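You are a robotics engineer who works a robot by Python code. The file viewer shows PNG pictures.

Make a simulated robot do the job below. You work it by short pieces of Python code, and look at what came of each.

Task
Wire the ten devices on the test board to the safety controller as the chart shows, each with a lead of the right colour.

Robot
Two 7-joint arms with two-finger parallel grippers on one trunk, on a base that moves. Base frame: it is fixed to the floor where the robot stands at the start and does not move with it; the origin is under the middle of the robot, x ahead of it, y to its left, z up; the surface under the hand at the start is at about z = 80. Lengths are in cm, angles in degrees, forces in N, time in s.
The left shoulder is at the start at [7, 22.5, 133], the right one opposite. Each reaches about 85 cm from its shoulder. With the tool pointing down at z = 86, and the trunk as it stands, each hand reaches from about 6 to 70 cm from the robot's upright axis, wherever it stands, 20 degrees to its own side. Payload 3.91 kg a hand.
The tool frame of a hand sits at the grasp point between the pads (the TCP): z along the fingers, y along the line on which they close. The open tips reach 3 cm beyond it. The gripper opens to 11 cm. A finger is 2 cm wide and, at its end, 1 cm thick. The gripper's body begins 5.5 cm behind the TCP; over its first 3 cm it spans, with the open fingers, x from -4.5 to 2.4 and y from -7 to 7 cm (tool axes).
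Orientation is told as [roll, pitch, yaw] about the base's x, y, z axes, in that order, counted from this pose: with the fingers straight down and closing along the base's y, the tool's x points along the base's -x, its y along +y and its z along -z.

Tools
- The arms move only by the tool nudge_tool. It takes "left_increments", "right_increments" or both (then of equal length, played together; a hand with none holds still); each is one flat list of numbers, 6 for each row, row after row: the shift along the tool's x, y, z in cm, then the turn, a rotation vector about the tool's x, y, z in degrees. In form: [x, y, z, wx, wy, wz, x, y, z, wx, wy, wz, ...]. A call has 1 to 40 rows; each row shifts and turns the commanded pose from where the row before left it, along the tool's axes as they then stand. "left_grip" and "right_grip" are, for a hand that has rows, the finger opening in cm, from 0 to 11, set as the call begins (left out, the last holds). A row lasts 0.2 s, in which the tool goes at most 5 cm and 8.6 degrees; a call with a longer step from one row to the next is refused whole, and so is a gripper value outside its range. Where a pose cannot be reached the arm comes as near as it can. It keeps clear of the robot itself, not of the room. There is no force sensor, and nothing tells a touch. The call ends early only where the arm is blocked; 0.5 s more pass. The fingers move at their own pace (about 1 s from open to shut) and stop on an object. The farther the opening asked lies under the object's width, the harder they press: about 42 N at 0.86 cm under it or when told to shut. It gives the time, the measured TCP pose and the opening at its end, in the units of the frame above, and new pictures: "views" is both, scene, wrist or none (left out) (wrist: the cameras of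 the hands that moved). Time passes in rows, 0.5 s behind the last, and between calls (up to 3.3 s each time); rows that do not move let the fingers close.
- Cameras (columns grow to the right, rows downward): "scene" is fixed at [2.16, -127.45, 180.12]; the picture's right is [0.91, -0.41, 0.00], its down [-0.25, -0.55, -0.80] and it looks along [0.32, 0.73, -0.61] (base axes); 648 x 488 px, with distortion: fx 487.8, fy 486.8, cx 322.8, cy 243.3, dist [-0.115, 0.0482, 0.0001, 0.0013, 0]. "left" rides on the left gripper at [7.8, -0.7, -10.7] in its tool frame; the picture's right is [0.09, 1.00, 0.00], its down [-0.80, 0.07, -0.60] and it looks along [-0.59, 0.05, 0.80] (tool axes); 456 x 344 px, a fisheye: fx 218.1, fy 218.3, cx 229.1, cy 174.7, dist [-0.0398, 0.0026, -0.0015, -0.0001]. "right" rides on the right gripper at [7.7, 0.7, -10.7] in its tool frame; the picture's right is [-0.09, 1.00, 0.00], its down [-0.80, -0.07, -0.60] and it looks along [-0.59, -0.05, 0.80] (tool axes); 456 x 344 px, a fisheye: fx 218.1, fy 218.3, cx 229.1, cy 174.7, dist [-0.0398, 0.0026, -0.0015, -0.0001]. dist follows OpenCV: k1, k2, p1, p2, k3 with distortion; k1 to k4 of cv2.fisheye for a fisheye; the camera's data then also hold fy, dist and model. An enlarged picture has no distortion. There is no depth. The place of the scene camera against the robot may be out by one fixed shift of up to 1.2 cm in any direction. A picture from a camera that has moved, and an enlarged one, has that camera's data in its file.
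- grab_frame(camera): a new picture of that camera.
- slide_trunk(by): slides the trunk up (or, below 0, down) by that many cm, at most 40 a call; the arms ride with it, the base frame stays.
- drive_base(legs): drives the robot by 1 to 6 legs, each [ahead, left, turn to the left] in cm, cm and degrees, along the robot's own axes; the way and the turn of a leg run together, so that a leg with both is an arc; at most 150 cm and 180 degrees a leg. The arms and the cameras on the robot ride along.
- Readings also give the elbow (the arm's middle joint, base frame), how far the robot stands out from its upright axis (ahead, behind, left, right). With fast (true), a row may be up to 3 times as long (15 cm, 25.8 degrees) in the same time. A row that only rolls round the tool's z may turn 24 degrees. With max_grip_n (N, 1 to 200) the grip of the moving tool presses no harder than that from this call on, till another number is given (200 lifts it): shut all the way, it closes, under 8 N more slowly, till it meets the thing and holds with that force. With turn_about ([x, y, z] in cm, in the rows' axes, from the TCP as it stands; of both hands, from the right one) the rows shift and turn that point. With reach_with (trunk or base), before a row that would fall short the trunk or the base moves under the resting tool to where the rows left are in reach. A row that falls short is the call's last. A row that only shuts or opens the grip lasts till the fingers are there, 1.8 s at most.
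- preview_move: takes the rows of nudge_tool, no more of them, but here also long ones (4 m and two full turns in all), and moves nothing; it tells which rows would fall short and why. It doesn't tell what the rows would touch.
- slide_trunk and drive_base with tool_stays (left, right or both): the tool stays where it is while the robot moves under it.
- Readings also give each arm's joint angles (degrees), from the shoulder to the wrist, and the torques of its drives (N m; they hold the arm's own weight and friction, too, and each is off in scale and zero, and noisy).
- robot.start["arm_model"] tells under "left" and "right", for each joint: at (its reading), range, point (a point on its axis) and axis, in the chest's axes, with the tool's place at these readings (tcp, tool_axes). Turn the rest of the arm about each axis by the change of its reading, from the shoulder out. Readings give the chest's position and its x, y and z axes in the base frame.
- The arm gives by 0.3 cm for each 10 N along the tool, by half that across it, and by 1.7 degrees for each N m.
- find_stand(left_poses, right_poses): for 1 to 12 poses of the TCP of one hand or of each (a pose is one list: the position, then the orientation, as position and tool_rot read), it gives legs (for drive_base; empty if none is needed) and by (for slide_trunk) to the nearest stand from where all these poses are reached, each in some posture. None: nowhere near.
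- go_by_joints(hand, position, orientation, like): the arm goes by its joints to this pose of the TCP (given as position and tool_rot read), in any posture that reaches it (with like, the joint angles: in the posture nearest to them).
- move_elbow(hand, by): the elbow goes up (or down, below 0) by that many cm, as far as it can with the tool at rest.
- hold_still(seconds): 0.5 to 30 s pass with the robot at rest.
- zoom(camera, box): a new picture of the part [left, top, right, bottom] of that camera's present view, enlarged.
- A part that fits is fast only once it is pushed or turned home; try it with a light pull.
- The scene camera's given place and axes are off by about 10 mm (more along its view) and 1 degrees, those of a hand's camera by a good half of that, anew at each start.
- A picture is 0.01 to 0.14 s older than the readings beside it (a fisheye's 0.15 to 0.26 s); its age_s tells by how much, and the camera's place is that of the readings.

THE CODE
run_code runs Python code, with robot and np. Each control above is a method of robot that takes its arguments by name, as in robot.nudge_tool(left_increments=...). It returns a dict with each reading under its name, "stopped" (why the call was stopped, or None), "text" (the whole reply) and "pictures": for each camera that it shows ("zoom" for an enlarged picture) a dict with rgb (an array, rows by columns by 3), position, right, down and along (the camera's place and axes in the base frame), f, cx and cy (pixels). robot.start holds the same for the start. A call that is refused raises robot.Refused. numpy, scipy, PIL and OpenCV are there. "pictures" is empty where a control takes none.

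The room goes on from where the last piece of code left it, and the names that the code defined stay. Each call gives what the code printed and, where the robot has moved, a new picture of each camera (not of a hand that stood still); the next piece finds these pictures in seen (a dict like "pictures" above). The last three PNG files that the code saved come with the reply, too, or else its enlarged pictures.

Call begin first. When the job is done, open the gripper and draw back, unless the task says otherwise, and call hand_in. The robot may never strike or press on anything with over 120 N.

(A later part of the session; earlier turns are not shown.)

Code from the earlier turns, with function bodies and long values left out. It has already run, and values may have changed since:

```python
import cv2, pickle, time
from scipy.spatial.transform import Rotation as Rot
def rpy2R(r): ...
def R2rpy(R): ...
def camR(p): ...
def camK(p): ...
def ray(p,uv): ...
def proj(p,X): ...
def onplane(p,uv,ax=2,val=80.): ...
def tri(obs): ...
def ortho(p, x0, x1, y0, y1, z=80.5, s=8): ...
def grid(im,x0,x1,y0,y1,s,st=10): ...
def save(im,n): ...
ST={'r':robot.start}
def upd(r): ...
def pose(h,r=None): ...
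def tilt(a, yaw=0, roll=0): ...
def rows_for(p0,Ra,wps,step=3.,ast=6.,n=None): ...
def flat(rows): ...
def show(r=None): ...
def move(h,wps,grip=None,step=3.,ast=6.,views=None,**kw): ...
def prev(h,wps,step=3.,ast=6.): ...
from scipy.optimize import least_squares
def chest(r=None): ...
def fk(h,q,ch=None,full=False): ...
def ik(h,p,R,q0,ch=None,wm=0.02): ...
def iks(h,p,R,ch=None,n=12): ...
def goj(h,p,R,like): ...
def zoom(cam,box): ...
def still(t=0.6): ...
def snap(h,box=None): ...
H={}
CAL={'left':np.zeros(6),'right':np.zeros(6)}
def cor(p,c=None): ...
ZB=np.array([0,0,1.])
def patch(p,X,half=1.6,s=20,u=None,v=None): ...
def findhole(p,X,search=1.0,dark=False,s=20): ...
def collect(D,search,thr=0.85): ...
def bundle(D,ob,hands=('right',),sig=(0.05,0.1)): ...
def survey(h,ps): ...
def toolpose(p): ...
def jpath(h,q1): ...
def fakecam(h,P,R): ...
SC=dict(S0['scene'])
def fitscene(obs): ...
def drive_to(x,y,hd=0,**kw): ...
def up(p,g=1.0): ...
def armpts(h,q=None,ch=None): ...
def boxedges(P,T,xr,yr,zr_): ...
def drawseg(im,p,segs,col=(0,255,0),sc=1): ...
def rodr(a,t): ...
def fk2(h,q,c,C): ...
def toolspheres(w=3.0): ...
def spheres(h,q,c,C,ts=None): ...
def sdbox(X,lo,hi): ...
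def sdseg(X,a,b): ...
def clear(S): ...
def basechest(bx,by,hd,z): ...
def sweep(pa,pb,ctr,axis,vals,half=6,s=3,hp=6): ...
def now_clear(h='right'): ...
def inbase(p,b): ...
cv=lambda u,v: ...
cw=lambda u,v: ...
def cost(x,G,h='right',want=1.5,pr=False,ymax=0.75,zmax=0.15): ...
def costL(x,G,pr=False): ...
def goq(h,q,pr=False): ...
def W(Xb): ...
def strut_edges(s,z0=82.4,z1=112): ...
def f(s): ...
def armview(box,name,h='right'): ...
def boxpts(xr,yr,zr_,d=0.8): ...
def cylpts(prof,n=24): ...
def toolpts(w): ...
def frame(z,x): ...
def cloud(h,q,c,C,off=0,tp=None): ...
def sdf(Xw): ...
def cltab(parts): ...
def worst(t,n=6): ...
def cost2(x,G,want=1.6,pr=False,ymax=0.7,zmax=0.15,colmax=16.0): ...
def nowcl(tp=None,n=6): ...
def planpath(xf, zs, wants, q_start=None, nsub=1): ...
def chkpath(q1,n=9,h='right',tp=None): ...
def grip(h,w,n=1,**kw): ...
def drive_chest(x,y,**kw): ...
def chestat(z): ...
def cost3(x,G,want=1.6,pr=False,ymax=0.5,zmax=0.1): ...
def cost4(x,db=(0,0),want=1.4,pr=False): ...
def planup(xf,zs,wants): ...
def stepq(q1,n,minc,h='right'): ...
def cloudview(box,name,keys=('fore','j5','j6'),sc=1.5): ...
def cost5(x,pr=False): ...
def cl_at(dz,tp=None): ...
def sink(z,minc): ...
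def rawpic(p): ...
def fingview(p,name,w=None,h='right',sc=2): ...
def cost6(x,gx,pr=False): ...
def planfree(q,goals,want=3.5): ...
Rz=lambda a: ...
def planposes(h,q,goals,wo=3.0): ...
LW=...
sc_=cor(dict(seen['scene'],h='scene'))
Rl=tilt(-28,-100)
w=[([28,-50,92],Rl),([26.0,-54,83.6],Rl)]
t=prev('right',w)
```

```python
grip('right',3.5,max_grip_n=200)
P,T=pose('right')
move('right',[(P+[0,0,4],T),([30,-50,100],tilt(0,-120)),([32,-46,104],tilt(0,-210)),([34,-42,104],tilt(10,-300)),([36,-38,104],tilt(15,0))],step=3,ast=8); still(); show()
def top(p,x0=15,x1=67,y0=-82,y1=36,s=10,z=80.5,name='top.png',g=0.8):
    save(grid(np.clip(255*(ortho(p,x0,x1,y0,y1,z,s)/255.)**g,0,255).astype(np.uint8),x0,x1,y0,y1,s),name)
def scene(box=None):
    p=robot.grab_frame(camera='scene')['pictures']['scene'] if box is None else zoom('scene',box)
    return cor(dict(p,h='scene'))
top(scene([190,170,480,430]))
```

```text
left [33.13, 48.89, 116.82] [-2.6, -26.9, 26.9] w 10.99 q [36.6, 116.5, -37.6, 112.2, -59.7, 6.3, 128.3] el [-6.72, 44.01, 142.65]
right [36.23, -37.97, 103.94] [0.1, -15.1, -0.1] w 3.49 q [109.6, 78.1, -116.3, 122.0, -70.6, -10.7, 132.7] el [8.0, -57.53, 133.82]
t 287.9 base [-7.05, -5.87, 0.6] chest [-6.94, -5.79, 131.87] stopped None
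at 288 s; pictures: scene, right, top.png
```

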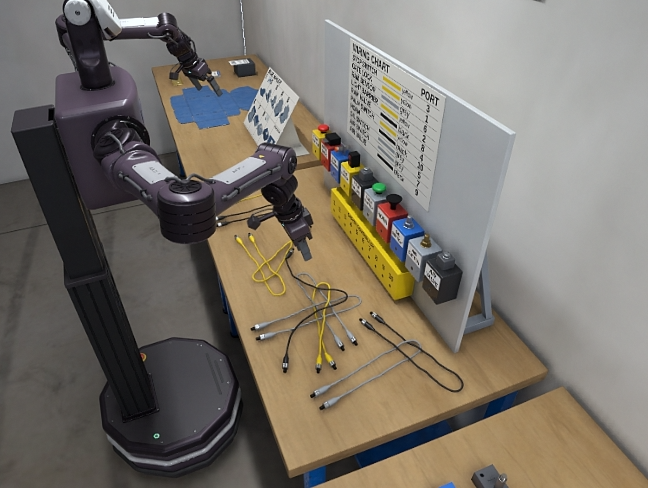

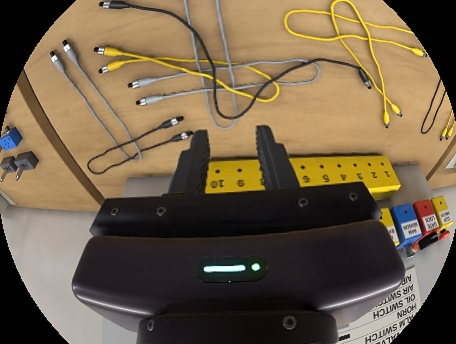

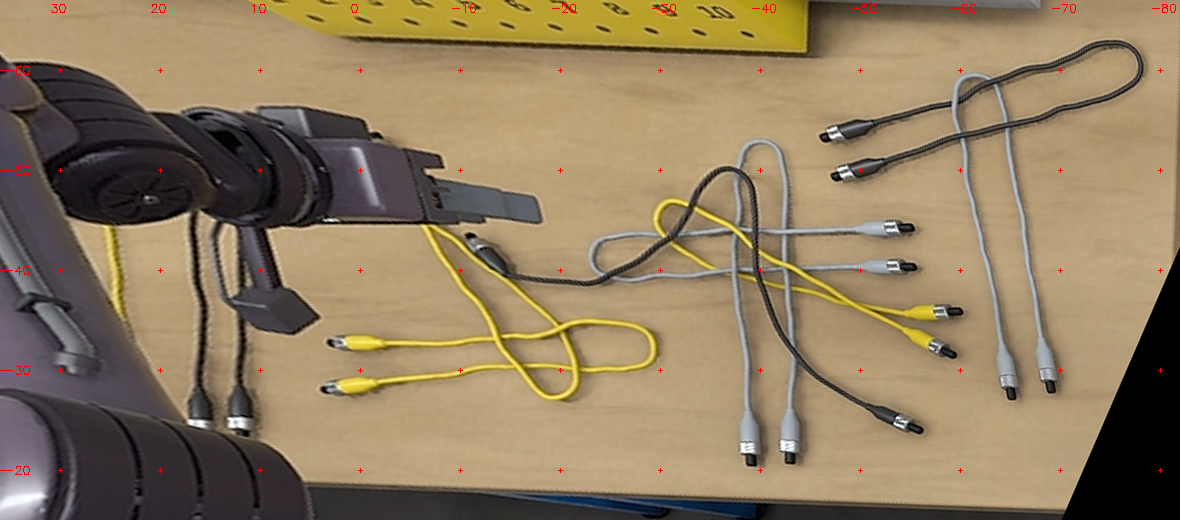

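```python
from scipy.optimize import minimize
from scipy.ndimage import map_coordinates
PROF=np.array([(0,0.3),(0.1,0.4),(1.15,0.4),(1.16,0.77),(2.33,0.77),(2.34,0.72),(4.15,0.72),(5.1,0.38),(5.5,0.35)])
TILT=30.
def prad(s): return np.interp(s,PROF[:,0],PROF[:,1])
def hd2d(hd,pit=0): a=np.radians(hd); b=np.radians(pit); return np.array([np.cos(a)*np.cos(b),np.sin(a)*np.cos(b),np.sin(b)])
def rings(tip,d,ss=None,n=20):
    ss=PROF[:,0] if ss is None else ss
    u=np.cross(d,[0.01,0.02,1]); u/=np.linalg.norm(u); v=np.cross(u,d); t=np.linspace(0,2*np.pi,n+1)
    return [tip-s*d+prad(s)*(np.outer(np.cos(t),u)+np.outer(np.sin(t),v)) for s in ss]
def plugmask(p,tip,d,sc=1):
    R=[proj(p,r)*sc+(sc-1)/2 for r in rings(tip,d,n=28)]; m=np.zeros((int(p['rgb'].shape[0]*sc),int(p['rgb'].shape[1]*sc)),np.uint8)
    for a,b in zip(R[:-1],R[1:]): cv2.fillConvexPoly(m,cv2.convexHull(np.round(np.vstack([a,b])*16).astype(np.int32)),255,cv2.LINE_AA,4)
    return m
def drawplug(im,p,tip,d,sc=1,col=(0,255,0)):
    cs,_=cv2.findContours((plugmask(p,tip,d,sc)>127).astype(np.uint8),cv2.RETR_EXTERNAL,cv2.CHAIN_APPROX_NONE); cv2.drawContours(im,cs,-1,col,1)
def fgmap(p):
    f=cv2.GaussianBlur(p['rgb'].astype(np.float32),(0,0),0.8)+4; ch=f/f.sum(2,keepdims=True)
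    w=np.median(ch.reshape(-1,3)[(ch[...,0]-ch[...,2]>0.12).ravel()&(ch[...,2]>0.14).ravel()],0)
    return np.clip((np.linalg.norm(ch-w,axis=2)-0.025)/0.06,0,1)
def plugfit(p,tip0,hd0,rng=1.0,z=80.73):
    F=fgmap(p); ss=np.r_[np.linspace(0.15,0.8,5),np.linspace(1.4,2.2,5),np.linspace(2.6,4.0,5),np.linspace(4.4,5.3,6)]; rr=prad(ss); dl=0.12
    def score(x,dl=dl):
        d=hd2d(x[2]); tip=np.array([x[0],x[1],z]); A=tip-ss[:,None]*d; v=A-p['position']; n=np.cross(v,d); n/=np.linalg.norm(n,axis=1)[:,None]
        I=[A+n*(rr-dl)[:,None],A-n*(rr-dl)[:,None]]; O=[A+n*(rr+dl)[:,None],A-n*(rr+dl)[:,None]]
        vv=v[0]/np.linalg.norm(v[0]); up_=np.cross(d,n[0]); up_*=np.sign(up_@(d-vv*(vv@d))+1e-9); e=d-vv*(vv@d); e/=np.linalg.norm(e)
        E=tip-0.05*d+0.33*up_+np.outer([-.12,-0.06,0,0.06,.12]*2,n[0]); I.append(E-e*dl); O.append(E+e*dl)
        I=np.vstack(I);O=np.vstack(O); u=proj(p,np.vstack([I,O])); val=map_coordinates(F,[u[:,1],u[:,0]],order=1,mode='nearest')
        return -(val[:len(I)]-val[len(I):]).mean()
    d=hd2d(hd0); n=np.array([-d[1],d[0]]); c=np.array(tip0[:2])-2.7*d[:2]; cand=[]
    for a in np.arange(-rng,rng+.01,0.33):
        for b in np.arange(-rng,rng+.01,0.2):
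            for dh in(-16,-8,0,8,16):
                t=c+a*d[:2]+b*n+2.7*hd2d(hd0+dh)[:2]; x=[t[0],t[1],hd0+dh]; cand.append((score(x,0.2),x))
    cand.sort(key=lambda o:o[0]); best=None
    for _,x in cand[:4]:
        x=np.array(x); s=minimize(score,x,method='Nelder-Mead',options={'initial_simplex':x+np.array([[0,0,0],[.15,0,0],[0,.15,0],[0,0,3]]),'xatol':.005,'fatol':1e-4})
        if best is None or s.fun<best.fun: best=s
    return np.array([best.x[0],best.x[1],z]),best.x[2],-best.fun
def zoomat(h,X,half=45):
    if h=='scene': p=cor(SC)
    else: p=fakecam(h,*pose(h))
    u=proj(p,X)[0]; Wd,Hd=(648,488) if h=='scene' else (456,344); hy=half*(488/648 if h=='scene' else 1)
    u=np.clip(u,[half,hy],[Wd-half,Hd-hy]); box=[u[0]-half,u[1]-hy,u[0]+half,u[1]+hy]
    if h=='scene': return scene(box)
    raw=snap(h,box); p=cor(raw); p['toolp']=toolpose(raw); return p
def grasp_pose(tip,hd,a=TILT,back=2.6,low=80.14):
    T=tilt(a,hd); d=hd2d(hd); Q=np.array(tip)-back*d; Q[2]=low+np.sin(np.radians(a)); return Q-3*T[:,2],T
def yawof(T): return np.degrees(np.arctan2(-T[0,1],T[1,1]))
def tiltof(T): return np.degrees(np.arctan2(-T[2,0],-T[2,2]))
def route(h,P,hd,a,zs=None,dirs=(0,1,-1),mid=None):
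    P0,T0=pose(h); y0=yawof(T0); a0=tiltof(T0); dy=(hd-y0+180)%360-180; P=np.array(P,float)
    for k in dirs:
        D=dy+360*k
        if abs(D)>330: continue
        n=max(1,int(np.ceil(abs(D)/45))); w=[]
        for i in range(1,n+1):
            s=i/n; aa=a0+(a-a0)*s; 
            if abs(D)>100: aa*=1-0.7*np.sin(np.pi*s)
            Pi=P0+(P-P0)*s
            if mid is not None and i<n: Pi=Pi+(np.array(mid)-(P0+P)/2)*np.sin(np.pi*s)
            w.append((Pi,tilt(aa,y0+D*s)))
        t=prev(h,w,4,8.5)
        if 'every' in t: return w
        print('route',round(D),t[:160])
    return None
sp=zoomat('scene',[25,-54,80.7],35); tip,hd,sc_=plugfit(sp,[24,-56.3],-113); print(tip,hd,sc_)
im=up(sp); drawplug(im,sp,tip,hd2d(hd)); save(im,'pf.png')
Pg,Tg=grasp_pose(tip,hd); print(Pg)
w=route('right',Pg+[0,0,12],hd,TILT); print(w and len(w))
```

```text
[ 23.99 -56.08  80.73] -114.39058058233962 0.8886883854866028
[ 25.68 -52.35  83.24]
route -114 right hand would fall short: row 7, 8, 9, 10, 11, 12, 13, 14, 15, 16 (row 7: joint 7 at its end (1 is at the shoulder); short by 1.1 cm and 7.0 degrees; another
6
at 288 s; pictures: scene, pf.png
```

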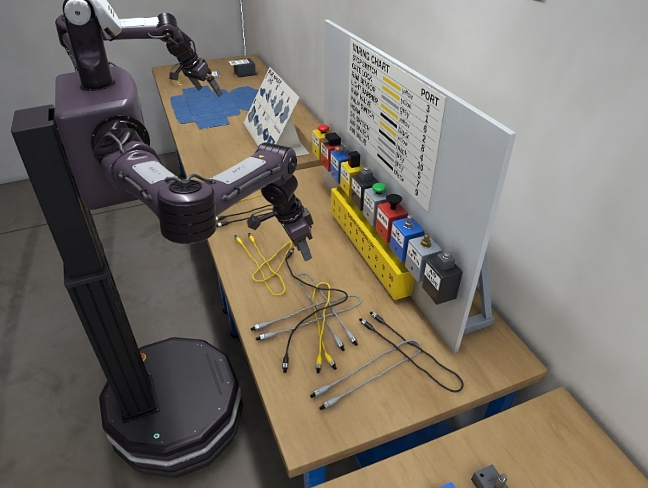

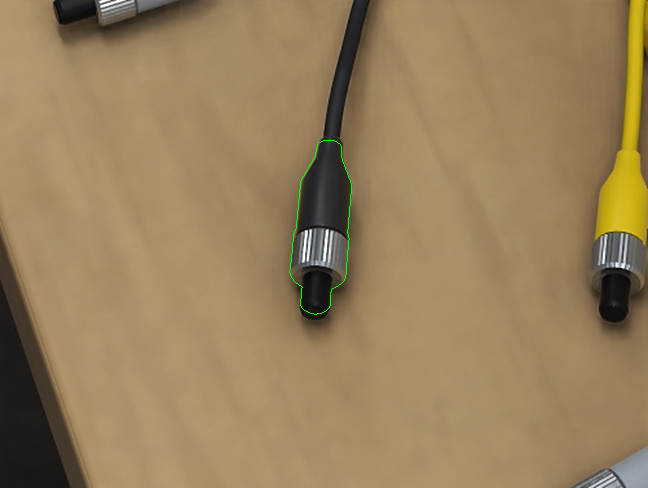

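```python
w1=w[:2]; move('right',w1,step=4,ast=8); still(); 
pz=zoomat('right',[42,-12.5,80.7],45)
move('right',w[2:4],step=4,ast=8); still(); show()
pz=zoomat('right',tip-2.7*hd2d(hd),40)
move('right',w[4:],step=4,ast=8); move('right',[(Pg+[0,0,5],Tg)],grip=3.2); still(); show()
pz2=zoomat('right',tip-2.7*hd2d(hd),45)
ims=[]
for p in(pz,pz2):
    t,h_,s_=plugfit(p,tip,hd); print(t,h_,s_); im=cv2.resize(up(p),None,fx=1.5,fy=1.5); drawplug(im,p,t,hd2d(h_),1.5); ims.append(im)
save(np.hstack(ims),'pf.png')
```

```text
left [33.14, 48.84, 117.07] [-2.6, -26.9, 26.9] w 10.99 q [36.9, 116.3, -37.5, 112.1, -60.1, 6.2, 128.2] el [-7.0, 44.14, 142.64]
right [29.29, -47.54, 98.19] [0.1, -9.9, 163.8] w 3.49 q [93.0, 80.8, -107.5, 103.2, -83.4, 3.3, -51.2] el [7.41, -57.29, 131.45]
t 299.2 base [-7.05, -5.87, 0.6] chest [-6.98, -5.82, 131.79] stopped None
left [33.08, 48.96, 116.9] [-2.6, -26.9, 27.0] w 10.99 q [37.0, 116.6, -34.6, 111.4, -62.8, 7.8, 128.1] el [-6.88, 44.24, 141.12]
right [25.75, -52.49, 88.23] [0.0, -29.8, -114.7] w 3.15 q [98.5, 63.2, -140.0, 102.0, -74.7, -17.9, -113.9] el [14.89, -54.24, 130.94]
t 306.3 base [-7.05, -5.87, 0.6] chest [-6.89, -5.84, 130.1] stopped None
[ 23.93 -56.07  80.73] -115.79248037207887 0.7330669164657593
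[ 24.01 -56.06  80.73] -112.53256235016553 0.5729808807373047
at 306 s; pictures: scene, right, pf.png
```

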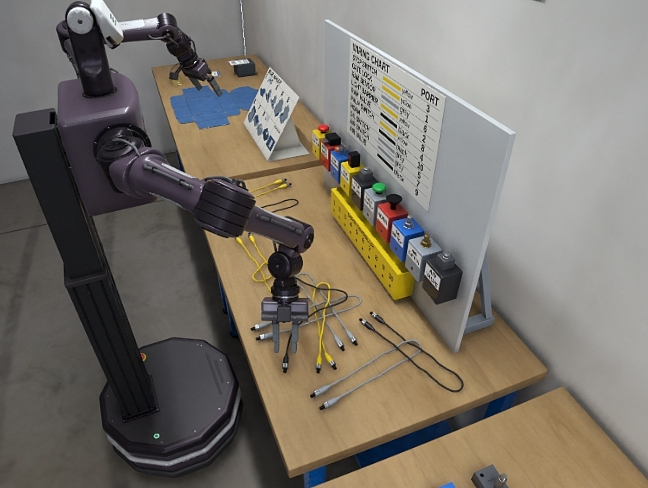

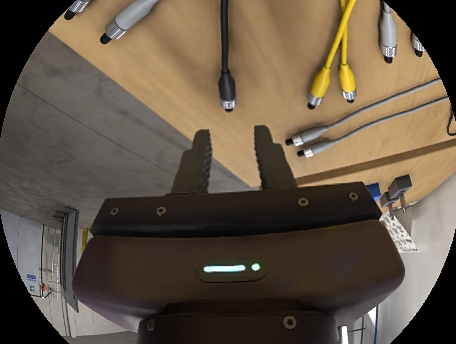

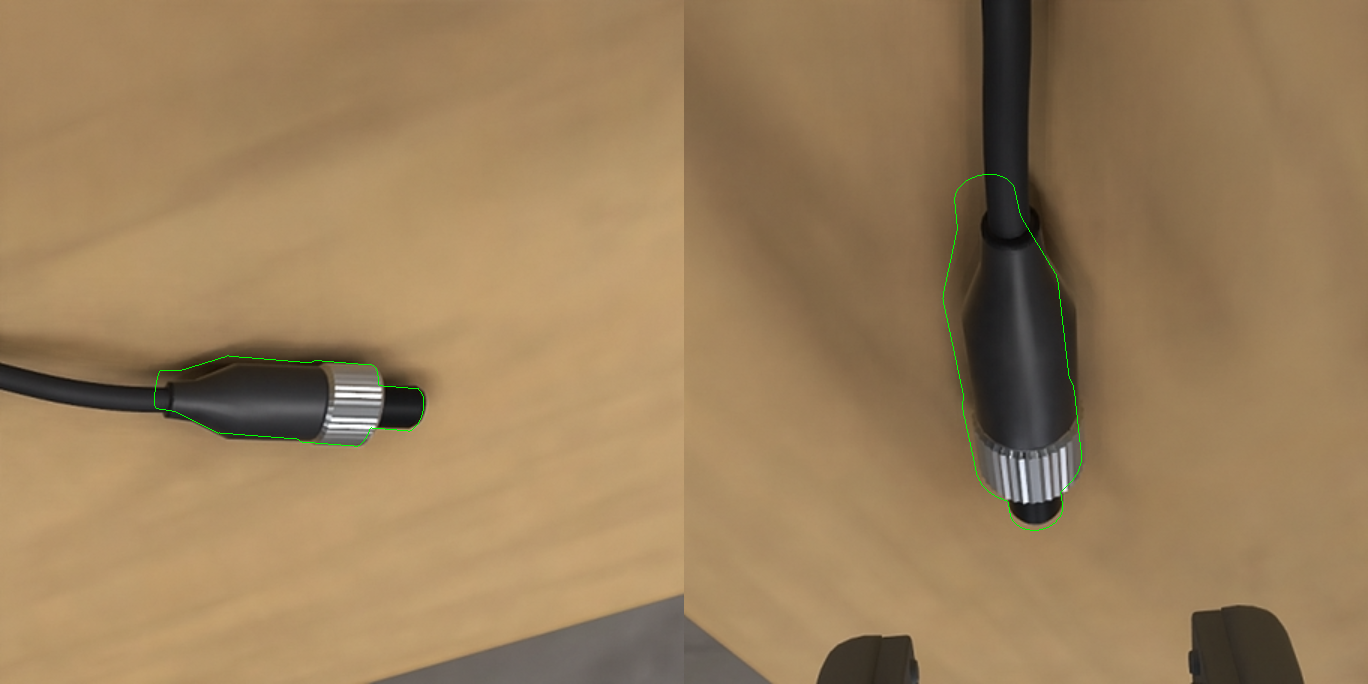

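```python
SH=np.array([1.25,2.42,4.2,5.15,5.55,0.40,0.77,0.72,0.35])  # nose end, nut end, body end, taper end, total; radii nose,nut,body,tail
def mkprof(S): return np.array([(0,S[5]-0.09),(0.1,S[5]),(S[0]-0.005,S[5]),(S[0],S[6]),(S[1],S[6]),(S[1]+0.005,S[7]),(S[2],S[7]),(S[3],S[8]+0.02),(S[4],S[8])])
PROF=mkprof(SH)
def pframe(x):
    d=hd2d(x[3],x[4]); u=np.cross(d,[0,0,1.]); u/=np.linalg.norm(u); return np.array(x[:3]),d,u,np.cross(u,d)
def mpts(x,seg,th,prof):
    tip,d,u,v=pframe(x); k=np.arange(len(prof)); s=np.interp(seg,k,prof[:,0]); r=np.interp(seg,k,prof[:,1])
    return tip-s[:,None]*d+r[:,None]*(np.cos(th)[:,None]*u+np.sin(th)[:,None]*v)
def contour(p,x,prof,occ=None):
    tip,d,u,v=pframe(x); m=plugmask(p,tip,d); dist=cv2.distanceTransform((m>127).astype(np.uint8),cv2.DIST_L2,5)
    seg=[];th=[];kind=[]
    for k,n in((1,6),(3,7),(5,9),(6,6),(7,2)):
        for t in np.linspace(0.1,0.9,n):
            s=prof[k,0]*(1-t)+prof[k+1,0]*t; r=prof[k,1]*(1-t)+prof[k+1,1]*t; w=p['position']-(tip-s*d); slope=(prof[k+1,1]-prof[k,1])/(prof[k+1,0]-prof[k,0])
            a,b=w@u,w@v; rho=np.hypot(a,b); cc=(r-slope*(w@d))/rho
            if abs(cc)<1:
                for sg in(-1,1): seg.append(k+t); th.append(np.arctan2(b,a)+sg*np.arccos(cc)); kind.append(0)
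    for k in(0,1,3,4,6,8):
        for t in np.linspace(0,2*np.pi,36,endpoint=False): seg.append(k); th.append(t); kind.append(1)
    seg=np.array(seg,float);th=np.array(th);kind=np.array(kind); X=mpts(x,seg,th,prof); U=proj(p,X)
    X2=mpts(x,seg+0.02*(kind==0),th+0.02*(kind==1),prof); Tn=proj(p,X2)-U; Nn=np.c_[Tn[:,1],-Tn[:,0]]; Nn/=np.linalg.norm(Nn,axis=1)[:,None]+1e-9
    Hh,Ww=m.shape; ins=(U[:,0]>6)&(U[:,0]<Ww-7)&(U[:,1]>6)&(U[:,1]<Hh-7); dv=map_coordinates(dist,[U[:,1],U[:,0]],order=1)
    rad=np.cos(th)[:,None]*u+np.sin(th)[:,None]*v; w=p['position']-X; w/=np.linalg.norm(w,axis=1)[:,None]; facing=(rad*w).sum(1)
    front=(p['position']-tip)@d>-2.4
    internal=(kind==1)&(facing>0.12)&((seg==4)|((seg==3)&(not front)))
    keep=ins&((dv<1.3)|internal)
    if occ is not None: keep&=~occ(p,X,U)
    return seg[keep],th[keep],U[keep],Nn[keep]
def edges(p,U,Nn,rng):
    if 'lab' not in p:
        f=cv2.GaussianBlur(p['rgb'].astype(np.float32),(0,0),0.9)+6; ch=f/f.sum(2,keepdims=True); p['lab']=np.dstack([0.12*np.log(f.sum(2)),1.5*ch[...,0],1.5*ch[...,2]])
    t=np.arange(-rng-1,rng+1.01,0.5); Tn=np.c_[-Nn[:,1],Nn[:,0]]; V=0
    for o in(-2,0,2):
        Q=U[:,None,:]+t[None,:,None]*Nn[:,None,:]+o*Tn[:,None,:]
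        V=V+np.stack([map_coordinates(p['lab'][...,c],[Q[...,1],Q[...,0]],order=1,mode='nearest') for c in range(3)],-1)/3
    G=np.linalg.norm(V[:,4:]-V[:,:-4],axis=2); tt=t[2:-2]; Gw=G*np.exp(-0.5*(tt/(rng*0.9))**2); j=Gw.argmax(1); i=np.arange(len(j)); jj=np.clip(j,1,len(tt)-2)
    den=G[i,jj-1]-2*G[i,jj]+G[i,jj+1]; dj=np.where(den<-1e-9,0.5*(G[i,jj-1]-G[i,jj+1])/np.minimum(den,-1e-9),0).clip(-1,1)
    return tt[jj]+0.5*dj,np.clip(G[i,j]/0.04,0,1)*(j==jj)
def rapid(ps,x0,sig=(1,1,0.25,20,5),xp=None,shape=False,occ=None,rngs=(0.45,0.3,0.2,0.12,0.08,0.06),shift=0.05):
    global PROF
    x=np.array(x0,float); xp=x.copy() if xp is None else np.array(xp,float); S=SH.copy(); sh=np.zeros((len(ps),2))
    for rg_ in rngs:
        PROF=mkprof(S); ob=[]
        for k,p in enumerate(ps):
            ppc=p['f']/((x[:3]-p['position'])@p['along']); seg,th,U,Nn=contour(p,x,PROF,occ); U=U+sh[k]*ppc; t,wt=edges(p,U,Nn,max(2.5,rg_*ppc)); ob.append((seg,th,U+t[:,None]*Nn,Nn,wt,ppc))
        def f(y):
            pr=mkprof(y[5:14]) if shape else PROF; s2=y[-2*len(ps):].reshape(-1,2); out=[]
            for k,(p,(seg,th,E,Nn,wt,ppc)) in enumerate(zip(ps,ob)): out.append(wt*((proj(p,mpts(y[:5],seg,th,pr))+s2[k]*ppc-E)*Nn).sum(1)/ppc/0.03)
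            out+=[(y[:5]-xp)/np.array(sig)*2]+([(y[5:14]-SH)/0.2] if shape else [])+[(s2/np.array([shift*(3 if p['h']=='scene' else 1) for p in ps])[:,None]).ravel()*2]
            return np.concatenate(out)
        y0=np.r_[x,S if shape else [],sh.ravel()]; s=least_squares(f,y0,loss='soft_l1',max_nfev=15); x=s.x[:5]; sh=s.x[-2*len(ps):].reshape(-1,2)
        if shape: S=s.x[5:14]
    n=sum(len(o[0]) for o in ob); PROF=mkprof(SH)
    return x,{'inl':round(float(np.mean((np.abs(s.fun[:n])<1)&(np.concatenate([o[4] for o in ob])>0.3))),2),'n':n,'S':S,'sh':sh,'ob':ob}
def showfit(ps,x,info,name='pf.png',sc=1.5,extra=None):
    ims=[]
    for k,p in enumerate(ps):
        im=cv2.resize(up(p,0.7),None,fx=sc,fy=sc,interpolation=cv2.INTER_CUBIC); seg,th,E,Nn,wt,ppc=info['ob'][k]
        for u in (proj(p,mpts(x,seg,th,mkprof(info['S'])))+info['sh'][k]*ppc)*sc+(sc-1)/2: cv2.circle(im,(int(round(u[0])),int(round(u[1]))),1,(0,255,0),-1)
        if extra: extra(im,p,sc)
        ims.append(im)
    hh=max(i.shape[0] for i in ims); save(np.hstack([np.pad(i,((0,hh-i.shape[0]),(0,0),(0,0))) for i in ims]),name)
x,info=rapid([pz,pz2,sp],[23.97,-56.1,80.65,-114.4,-3],shape=True); print(x,info['S'],info['inl'],info['sh']); showfit([pz,pz2,sp],x,info)
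```

```text
[  23.93  -56.12   80.51 -115.61   -5.75] [1.1  2.29 4.08 5.02 5.44 0.36 0.72 0.68 0.32] 0.84 [[ 0.01  0.05]
 [ 0.05 -0.  ]
 [-0.    0.01]]
at 306 s; pictures: none, as the robot has not moved
```

View /workdir/runs/start0/pf.png

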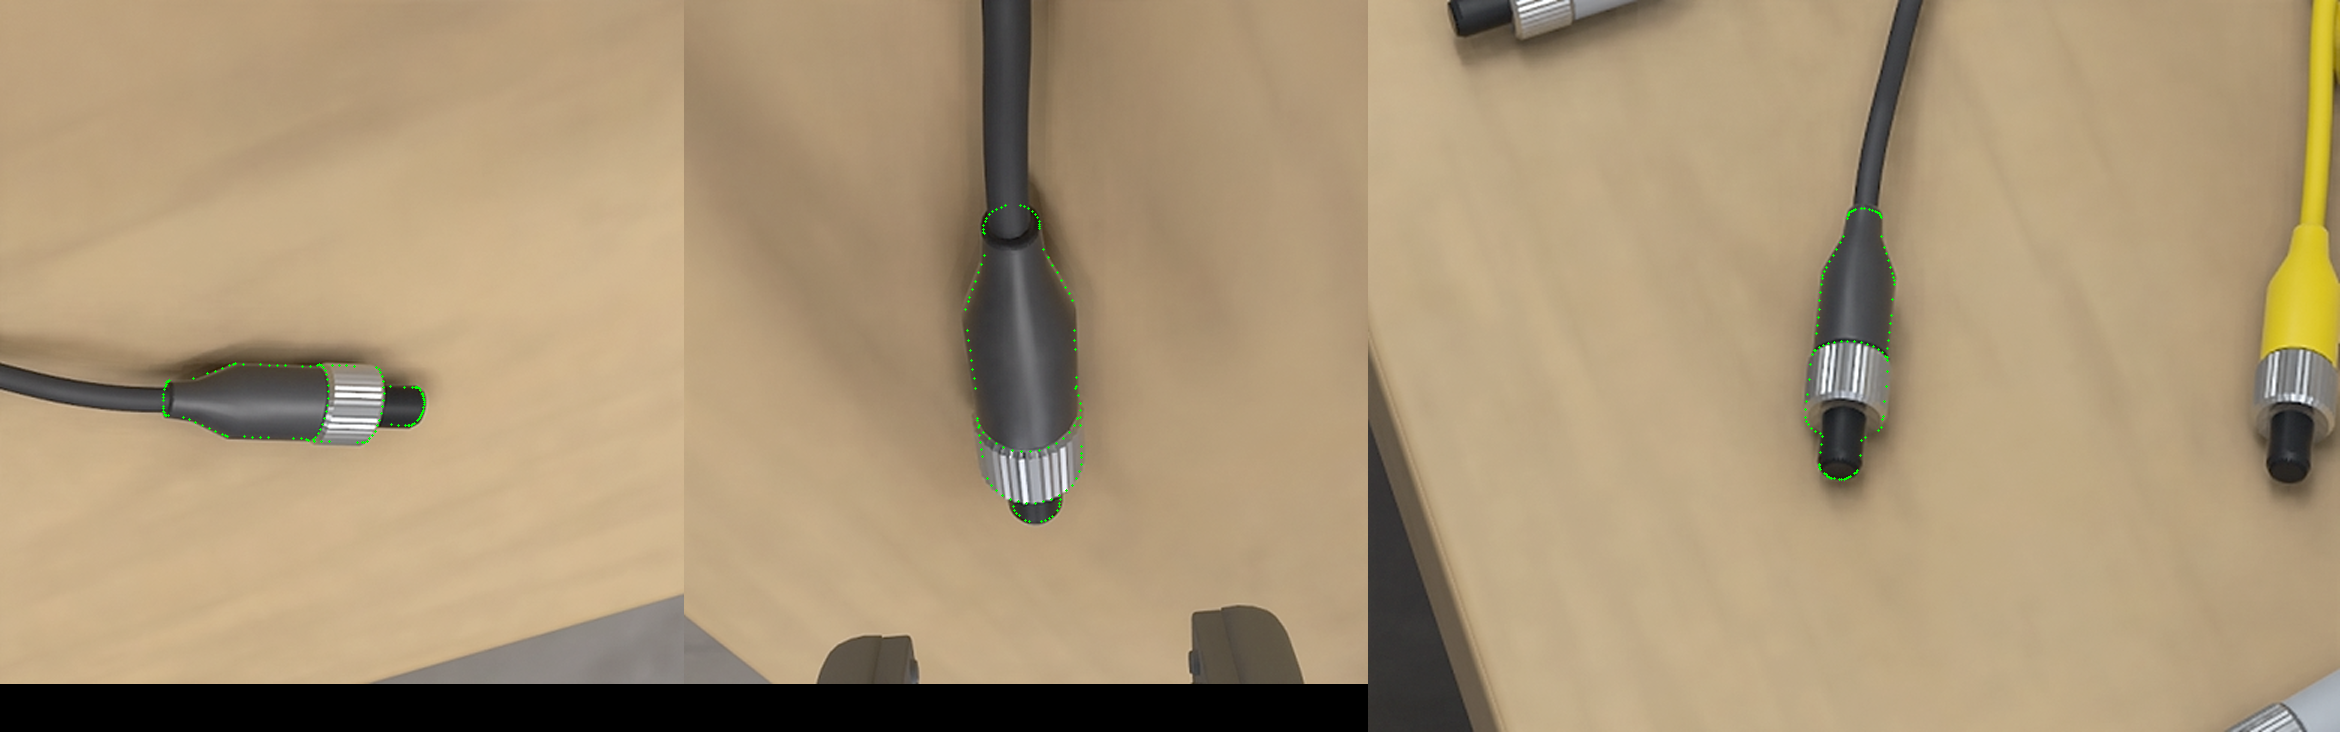

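```python
def mklab(p):
    f=cv2.GaussianBlur(p['rgb'].astype(np.float32),(0,0),0.9); s=f.sum(2,keepdims=True); m=np.percentile(s,85)+30
    return np.dstack([0.35*(s[...,0]/m),1.2*(f[...,0]-f[...,2])/m,1.2*(f[...,1]-0.5*(f[...,0]+f[...,2]))/m])
_edges=edges
def edges(p,U,Nn,rng):
    if 'lab2' not in p: p['lab']=mklab(p); p['lab2']=1
    return _edges(p,U,Nn,rng)
x,info=rapid([pz,pz2,sp],x,shape=True); print(x,info['S'],info['inl'],info['sh']); SH=info['S'].copy(); PROF=mkprof(SH)
for ps in([pz2],[pz2,sp]): print(rapid(ps,[23.97,-56.1,80.65,-114.4,-3],sig=(1,1,.2,20,5))[0])
def servo(h,P,T,tol=0.06,it=3,step=1.5):
    for i in range(it):
        r=move(h,[(P,T)],step=step,ast=4); p,R=pose(h); e=p-P
        if r['stopped'] or np.linalg.norm(e)<tol: break
    return e,np.degrees(Rot.from_matrix(R@T.T).as_rotvec())
TILT=27.
Pg,Tg=grasp_pose(x[:3],x[3],TILT,low=80.1)
print(servo('right',Pg+[0,0,2],Tg,0.1,2)); print(servo('right',Pg,Tg,0.1,2))
pa=zoomat('right',x[:3]-2.7*hd2d(x[3]),45)
r=grip('right',0.0); print(r['right_width']); pb=zoomat('right',x[:3]-2.7*hd2d(x[3]),45)
move('right',[(Pg+[0,0,6],Tg)],step=1.5); still(); P,T=pose('right'); pc=zoomat('right',P+2*T[:,2],45); show()
save(np.hstack([cv2.resize(up(p,0.7),None,fx=1.5,fy=1.5) for p in(pa,pb,pc)]),'g.png')
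```

```text
[  23.93  -56.14   80.51 -115.55   -5.93] [1.18 2.21 4.05 4.98 5.46 0.4  0.77 0.7  0.34] 0.9 [[ 0.01  0.06]
 [ 0.03 -0.01]
 [-0.   -0.02]]
[  23.95  -56.17   80.49 -115.43   -5.71]
[  23.95  -56.14   80.51 -115.47   -5.85]
(array([ 0.01, -0.19,  0.01]), array([ 0.35,  0.03, -0.04]))
(array([-0.11, -0.1 ,  0.1 ]), array([-0.04, -0.08, -0.11]))
1.3
left [33.07, 48.94, 116.9] [-2.6, -26.9, 27.0] w 10.99 q [36.8, 116.6, -36.1, 111.8, -61.3, 7.1, 128.2] el [-6.99, 43.95, 141.88]
right [25.78, -52.51, 89.3] [0.0, -27.0, -115.6] w 1.36 q [89.3, 69.9, -125.2, 101.7, -78.5, -21.2, -117.9] el [12.14, -55.78, 129.68]
t 312.0 base [-7.05, -5.87, 0.6] chest [-6.93, -5.93, 130.88] stopped None
at 312 s; pictures: scene, right
```

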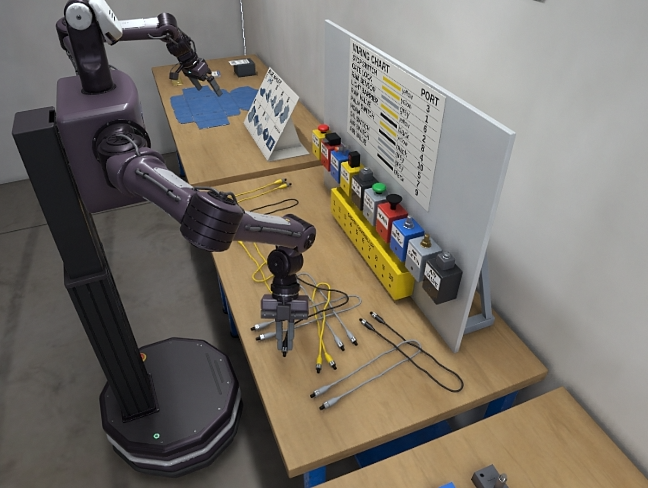

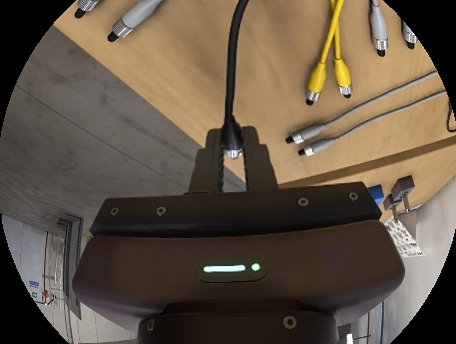

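View /workdir/runs/start0/g.png

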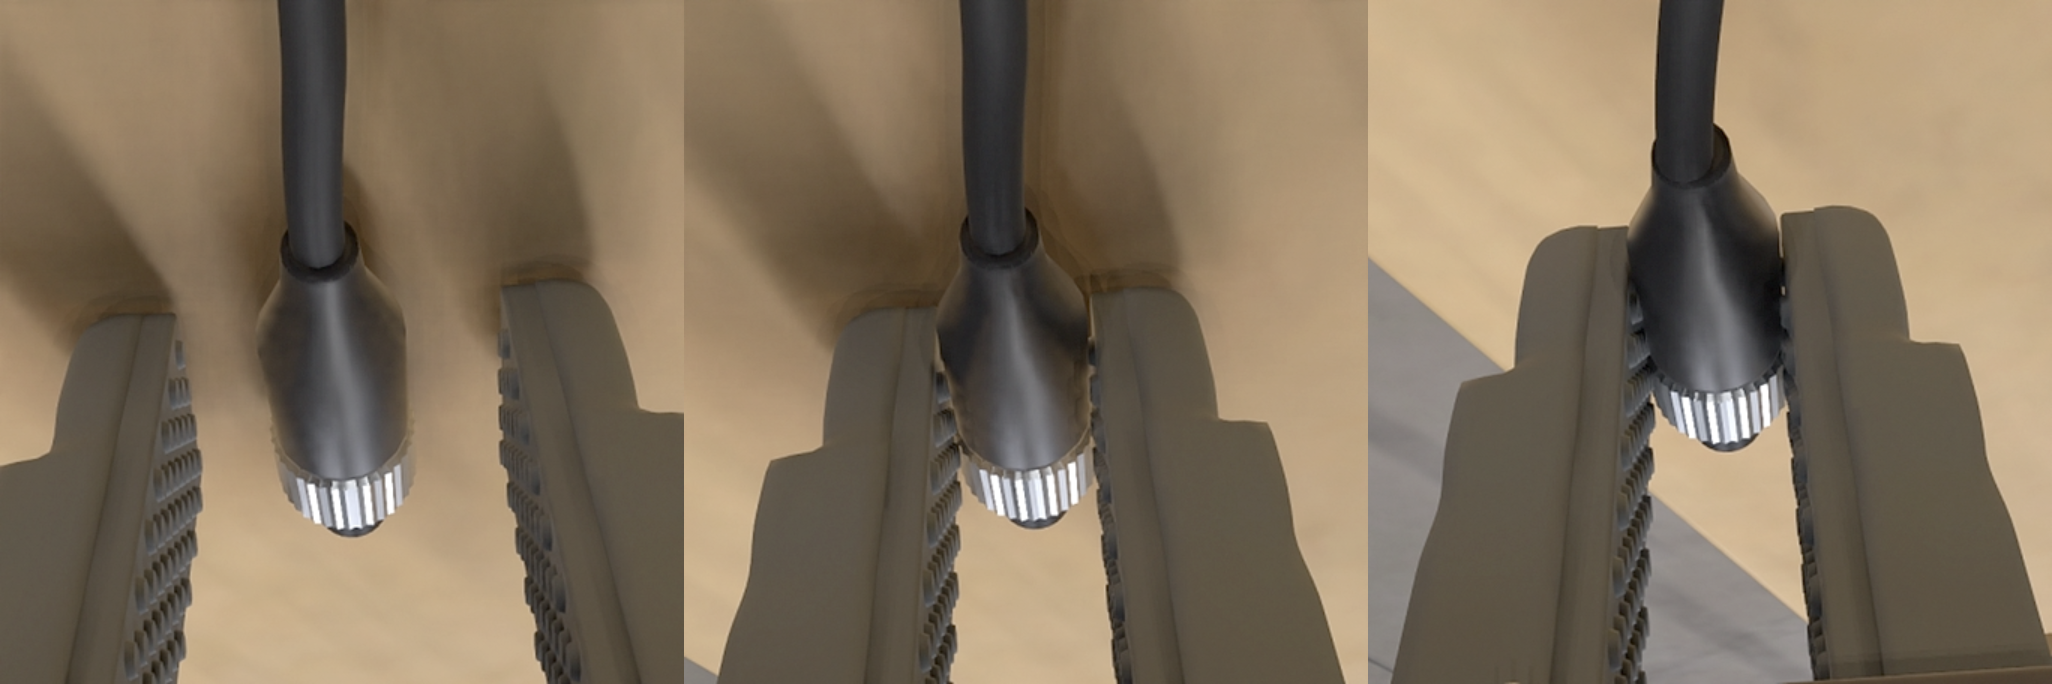

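```python
TN=tilt(30,0); BH=-2.05; NB=hd2d(BH); UB=np.array([NB[1],-NB[0],0])
def intool(p):
    P,T=p['toolp']; M=TN@T.T; o={k:v for k,v in p.items()}; o['position']=M@(p['position']-P)
    for k in('right','down','along'): o[k]=M@p[k]
    return o
def x2tool(x,P,T):
    M=TN@T.T; d=M@hd2d(x[3],x[4]); return np.r_[M@(x[:3]-P),np.degrees(np.arctan2(d[1],d[0])),np.degrees(np.arcsin(d[2]))]
def handzoom(h):
    raw=snap(h,[190,95,274,179] if h=='right' else [182,95,266,179]); p=cor(raw); p['toolp']=toolpose(raw); return intool(p)
def occ_h(p,X,U): return (np.abs(X[:,1]-YC)>0.6)
YC=0.0
def inhand(h,xp,sig=(0.2,0.3,0.12,3,2.5),name='ih.png'):
    p=handzoom(h); x,info=rapid([p],xp,sig=sig,occ=occ_h,rngs=(0.2,0.15,0.1,0.07,0.05),shift=0.003)
    if name: showfit([p],x,info,name,1.5)
    return x,info,p
xt=x2tool(x,*pa['toolp']); print('prior',xt)
xa,ia=rapid([intool(pa)],xt,sig=(0.2,0.3,0.12,3,2.5),shift=0.003,rngs=(0.2,0.15,0.1,0.07,0.05)); print('open',xa,ia['inl'])
for p in (pb,pc):
    xh,ih=rapid([intool(p)],xa,sig=(0.2,0.3,0.12,3,2.5),occ=occ_h,shift=0.003,rngs=(0.2,0.15,0.1,0.07,0.05)); print(xh,ih['inl'])
xh,ih,p=inhand('right',xa); print(xh,ih['inl'])
def inspose(xh,tipw,pit=0.):
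    # tool pose that puts the held plug's tip at tipw, along the socket axis
    M=rodr([0,0,1],np.radians(BH))@rodr([0,1,0],np.radians(xh[4]-pit))@rodr([0,0,1],np.radians(-xh[3]))
    return np.array(tipw)-M@xh[:3],M@TN
Pi,Ti=inspose(xh,H['p9']-3*NB); print(Pi,R2rpy(Ti))
P,T=pose('right'); move('right',[(P+[3,3,8],T)])
w=route('right',Pi+[-6,0,10],yawof(Ti),tiltof(Ti),dirs=(-1,0,1)); print(w and [ (a.round(0),round(yawof(b))) for a,b in w])
```

```text
prior [ 4.06  0.02 -2.62  0.24 -2.93]
open [ 3.96 -0.01 -2.37  0.2  -2.59] 0.92
[ 3.81  0.08 -2.4   0.65 -2.62] 0.87
[ 3.79  0.07 -2.4   0.57 -2.62] 0.89
[ 3.76  0.07 -2.39  0.56 -2.77] 0.89
[ 54.43 -37.49  86.63] [  0.03 -32.77  -2.63]
[(array([ 32., -47.,  97.]), -157), (array([ 35., -45.,  97.]), 162), (array([ 39., -43.,  97.]), 121), (array([ 42., -41.,  97.]), 80), (array([ 45., -39.,  97.]), 39), (array([ 48., -37.,  97.]), -3)]
at 313 s; pictures: scene, right, ih.png
```

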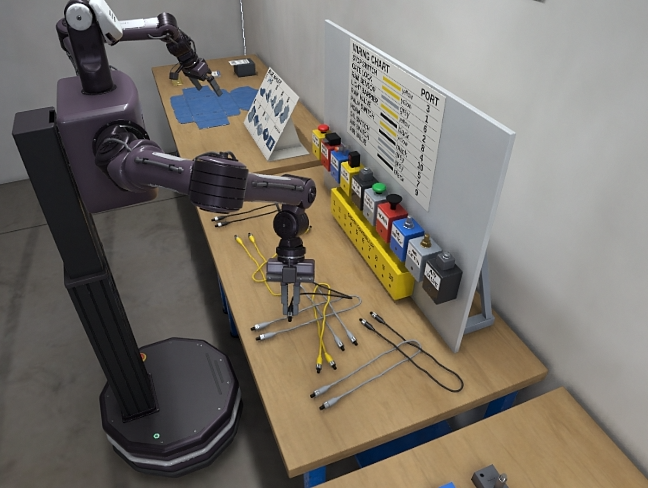

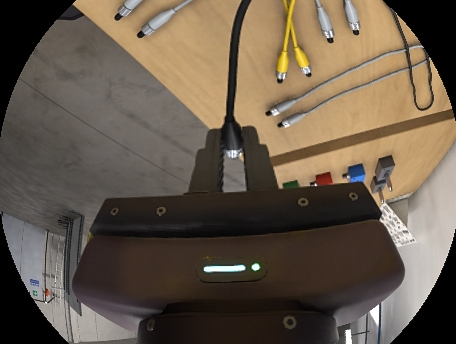

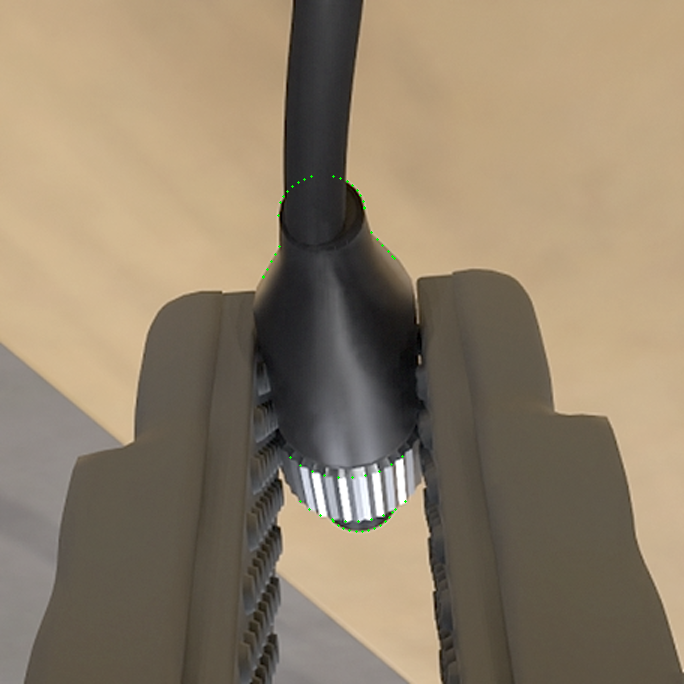

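```python
move('right',w,step=3,ast=8); show()
move('right',[(Pi-3*NB+[0,0,2],Ti),(Pi,Ti)],step=2); still(); show()
xh2,ih,p=inhand('right',xh,name='ih.png'); print(xh2,ih['inl'])
sp=zoomat('scene',H['p9']-4*NB,50); save(up(sp,0.8),'sp.png')
```

```text
left [33.05, 48.95, 116.91] [-2.6, -26.9, 27.0] w 10.99 q [37.3, 116.5, -36.3, 111.9, -61.5, 7.0, 128.1] el [-7.1, 43.81, 141.74]
right [48.33, -37.45, 96.47] [-0.1, -32.8, -2.6] w 1.36 q [84.0, 67.6, -105.5, 104.2, -41.8, -26.6, 120.6] el [13.42, -54.94, 129.15]
t 321.2 base [-7.05, -5.87, 0.6] chest [-6.98, -5.82, 130.95] stopped None
left [33.18, 48.89, 116.94] [-2.6, -26.9, 27.0] w 10.99 q [37.4, 116.5, -36.4, 111.9, -61.5, 7.0, 128.1] el [-7.1, 43.81, 141.74]
right [54.42, -37.6, 86.72] [-0.1, -32.8, -2.7] w 1.36 q [73.6, 51.4, -108.3, 79.4, -28.0, -20.7, 115.1] el [19.72, -49.99, 124.66]
t 324.0 base [-7.05, -5.87, 0.6] chest [-6.87, -5.74, 130.96] stopped None
[ 3.7   0.08 -2.38  0.58 -3.17] 0.85
at 324 s; pictures: scene, right, ih.png, sp.png
```

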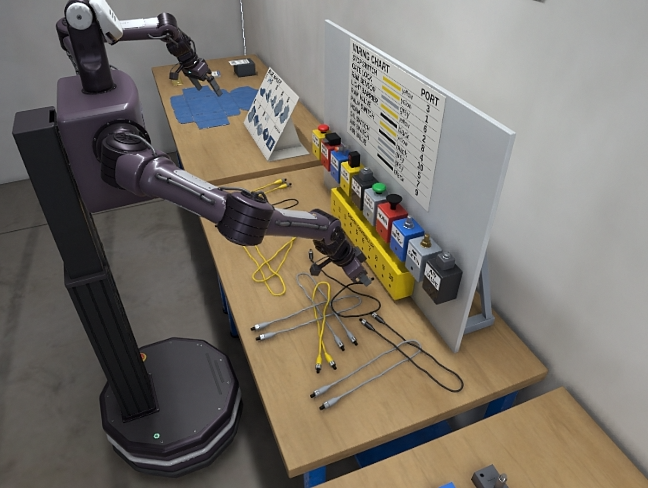

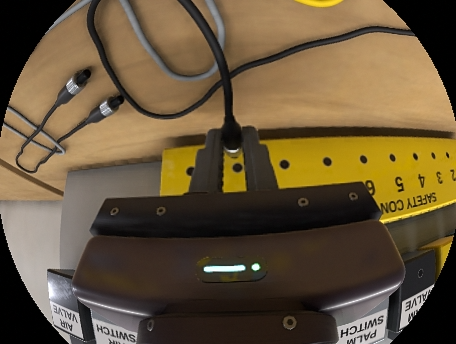

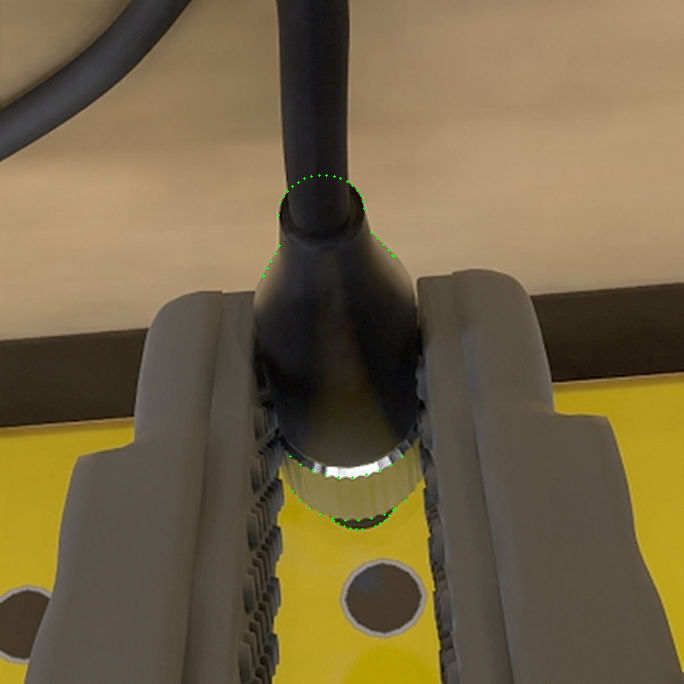

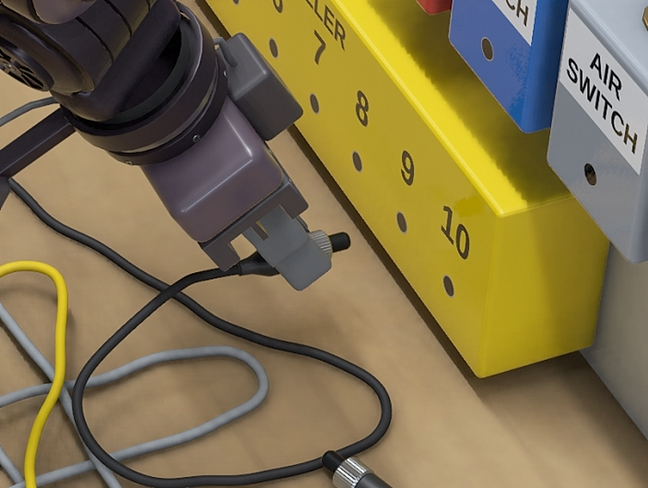

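```python
USED=set()
def look(h):
    # native + zoom picture, both registered on the visible empty sockets
    raw=snap(h); rz=snap(h,[190,95,274,179] if h=='right' else [182,95,266,179]); p=cor(raw); pz=cor(rz); ob=[]
    for pic,src in((p,raw),(pz,rz)):
        for n,X in H.items():
            v=X-pic['position']; u=proj(pic,X)[0]; mg=0.85*pic['f']/np.linalg.norm(v)
            if n in USED or v@NB/np.linalg.norm(v)<0.62 or not(mg<u[0]<pic['rgb'].shape[1]-mg and mg<u[1]<pic['rgb'].shape[0]-mg): continue
            dk=n in('RAMV','AIRV'); o=findhole(pic,X,0.4,dk)
            if o and o[1]>(0.6 if dk else 0.87): ob.append((src,n,o[2],np.linalg.norm(v)))
    def f(e): return np.r_[np.concatenate([(proj(cor(s,CAL[h]+e),H[n])[0]-u)*d/s['f']/0.02 for s,n,u,d in ob]+[[]]),e[:3]/0.06,e[3:]/0.1]
    e=least_squares(f,np.zeros(6),loss='soft_l1').x if ob else np.zeros(6)
    z=cor(rz,CAL[h]+e); 
    # tool pose that goes with the registered camera
    R=camR(pz); R2=camR(z); D=R2@R.T; P,T=toolpose(rz); z['toolp']=(z['position']+D@(P-pz['position']),D@T)
    return z,e,[o[1] for o in ob]
def tool2w(xh,P,T):
    M=T@TN.T; d=M@hd2d(xh[3],xh[4]); return np.r_[P+M@xh[:3],np.degrees(np.arctan2(d[1],d[0])),np.degrees(np.arcsin(d[2]))]
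def offs(xw,n): v=xw[:3]-H[n]; return np.array([v@NB,-v@UB,v[2],xw[3]-BH,xw[4]])
def fit2(h,xh,n,name='ih.png',usescene=True,sig=(0.2,0.2,0.15,2,2)):
    z,e,seen_=look(h); P,T=z['toolp']; xw=tool2w(xh,P,T); ps=[z]
    if usescene: ps.append(zoomat('scene',xw[:3]-1.5*NB,40))
    def occ(p,X,U):
        Y=(X-P)@T
        if p['h']!='scene': return np.abs(Y[:,1]-0.06)>0.6
        # hidden behind the near finger or the gripper body?
        c=(p['position']-P)@T; hid=np.zeros(len(X),bool); v=c-Y; v/=np.linalg.norm(v,axis=1)[:,None]
        for t in np.arange(0,14,0.15):
            Q=Y+t*v; hid|=(np.abs(Q[:,0])<1.15)&(np.abs(Q[:,1])>0.6)&(np.abs(Q[:,1])<1.9)&(Q[:,2]<3.1)|(np.abs(Q[:,0])<2.4)&(np.abs(Q[:,1])<6)&(Q[:,2]<-6)
        return hid|((np.abs(Y[:,0])<1.2)&(Y[:,2]<3.2))
    x,info=rapid(ps,xw,sig=sig,occ=occ,rngs=(0.25,0.18,0.12,0.08,0.06),shift=0.008)
    def extra(im,p,sc):
        t=np.linspace(0,2*np.pi,30); u=proj(p,H[n]+0.45*(np.outer(np.cos(t),UB)+np.outer(np.sin(t),ZB)))*sc+(sc-1)/2; cv2.polylines(im,[np.round(u*16).astype(np.int32)],True,(255,0,0),1,cv2.LINE_AA,4)
    if name: showfit(ps,x,info,name,1.4,extra)
    xn=x2tool(x,P,T); print('holes',len(seen_),'e',e,'inl',info['inl'],'inhand',xn,'off',offs(x,n))
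    return xn,x
xh3,xw=fit2('right',xh2,'p9')
```

```text
holes 6 e [ 0.02  0.01  0.11 -0.03 -0.04 -0.08] inl 0.83 inhand [ 3.88  0.06 -2.47  0.5  -2.61] off [-2.77 -0.07 -0.02 -0.26  0.17]
at 324 s; pictures: ih.png
```

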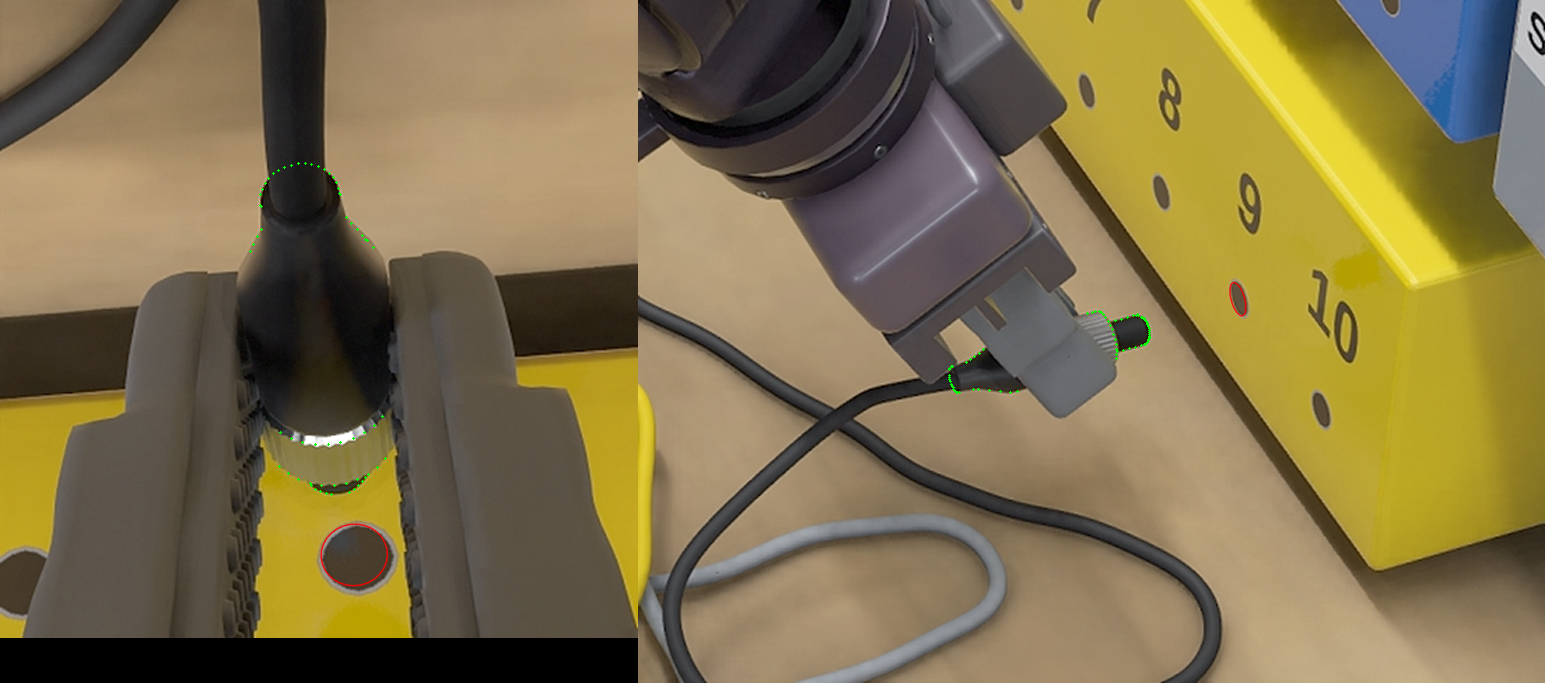

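```python
def shift(h,dv,n=1,pad=0,rot=None,**kw):
    T=pose(h)[1]; row=list(T.T@np.array(dv,float)/n)+(list(T.T@np.array(rot)/n) if rot is not None else [0,0,0])
    r=upd(robot.nudge_tool(**{h+'_increments':flat([row]*n+[[0]*6]*pad)},**kw))
    if r['stopped']: print('STOPPED',r['stopped'])
    return r
def where(h,xh,n):
    z,e,s_=look(h); o=offs(tool2w(xh,*z['toolp']),n); return o,len(s_),e
def toward(o,ax): return (ax-o[0])*NB+o[1]*UB-o[2]*ZB
xh=xh3
o=offs(xw,'p9'); shift('right',toward(o,-0.6),3,1)
for i in range(4):
    o,k,e=where('right',xh,'p9'); print(o,k,e)
    if max(abs(o[1]),abs(o[2]))<0.035: break
    shift('right',toward(o,-0.6),1,2)
xh4,xw=fit2('right',xh,'p9'); print(ST['r']['right_joint torques'])
```

```text
[-0.85  0.01 -0.01 -0.2   0.03] 5 [-0.16 -0.11 -0.4   0.06 -0.02 -0.03]
holes 5 e [-0.16 -0.11 -0.4   0.06 -0.02 -0.03] inl 0.59 inhand [ 4.09  0.06 -2.61  0.43 -2.26] off [-0.63  0.   -0.14 -0.26  0.38]
[16.43, 1.52, 7.6, 0.08, 1.4, -0.22, 0.07]
at 325 s; pictures: scene, right, ih.png
```

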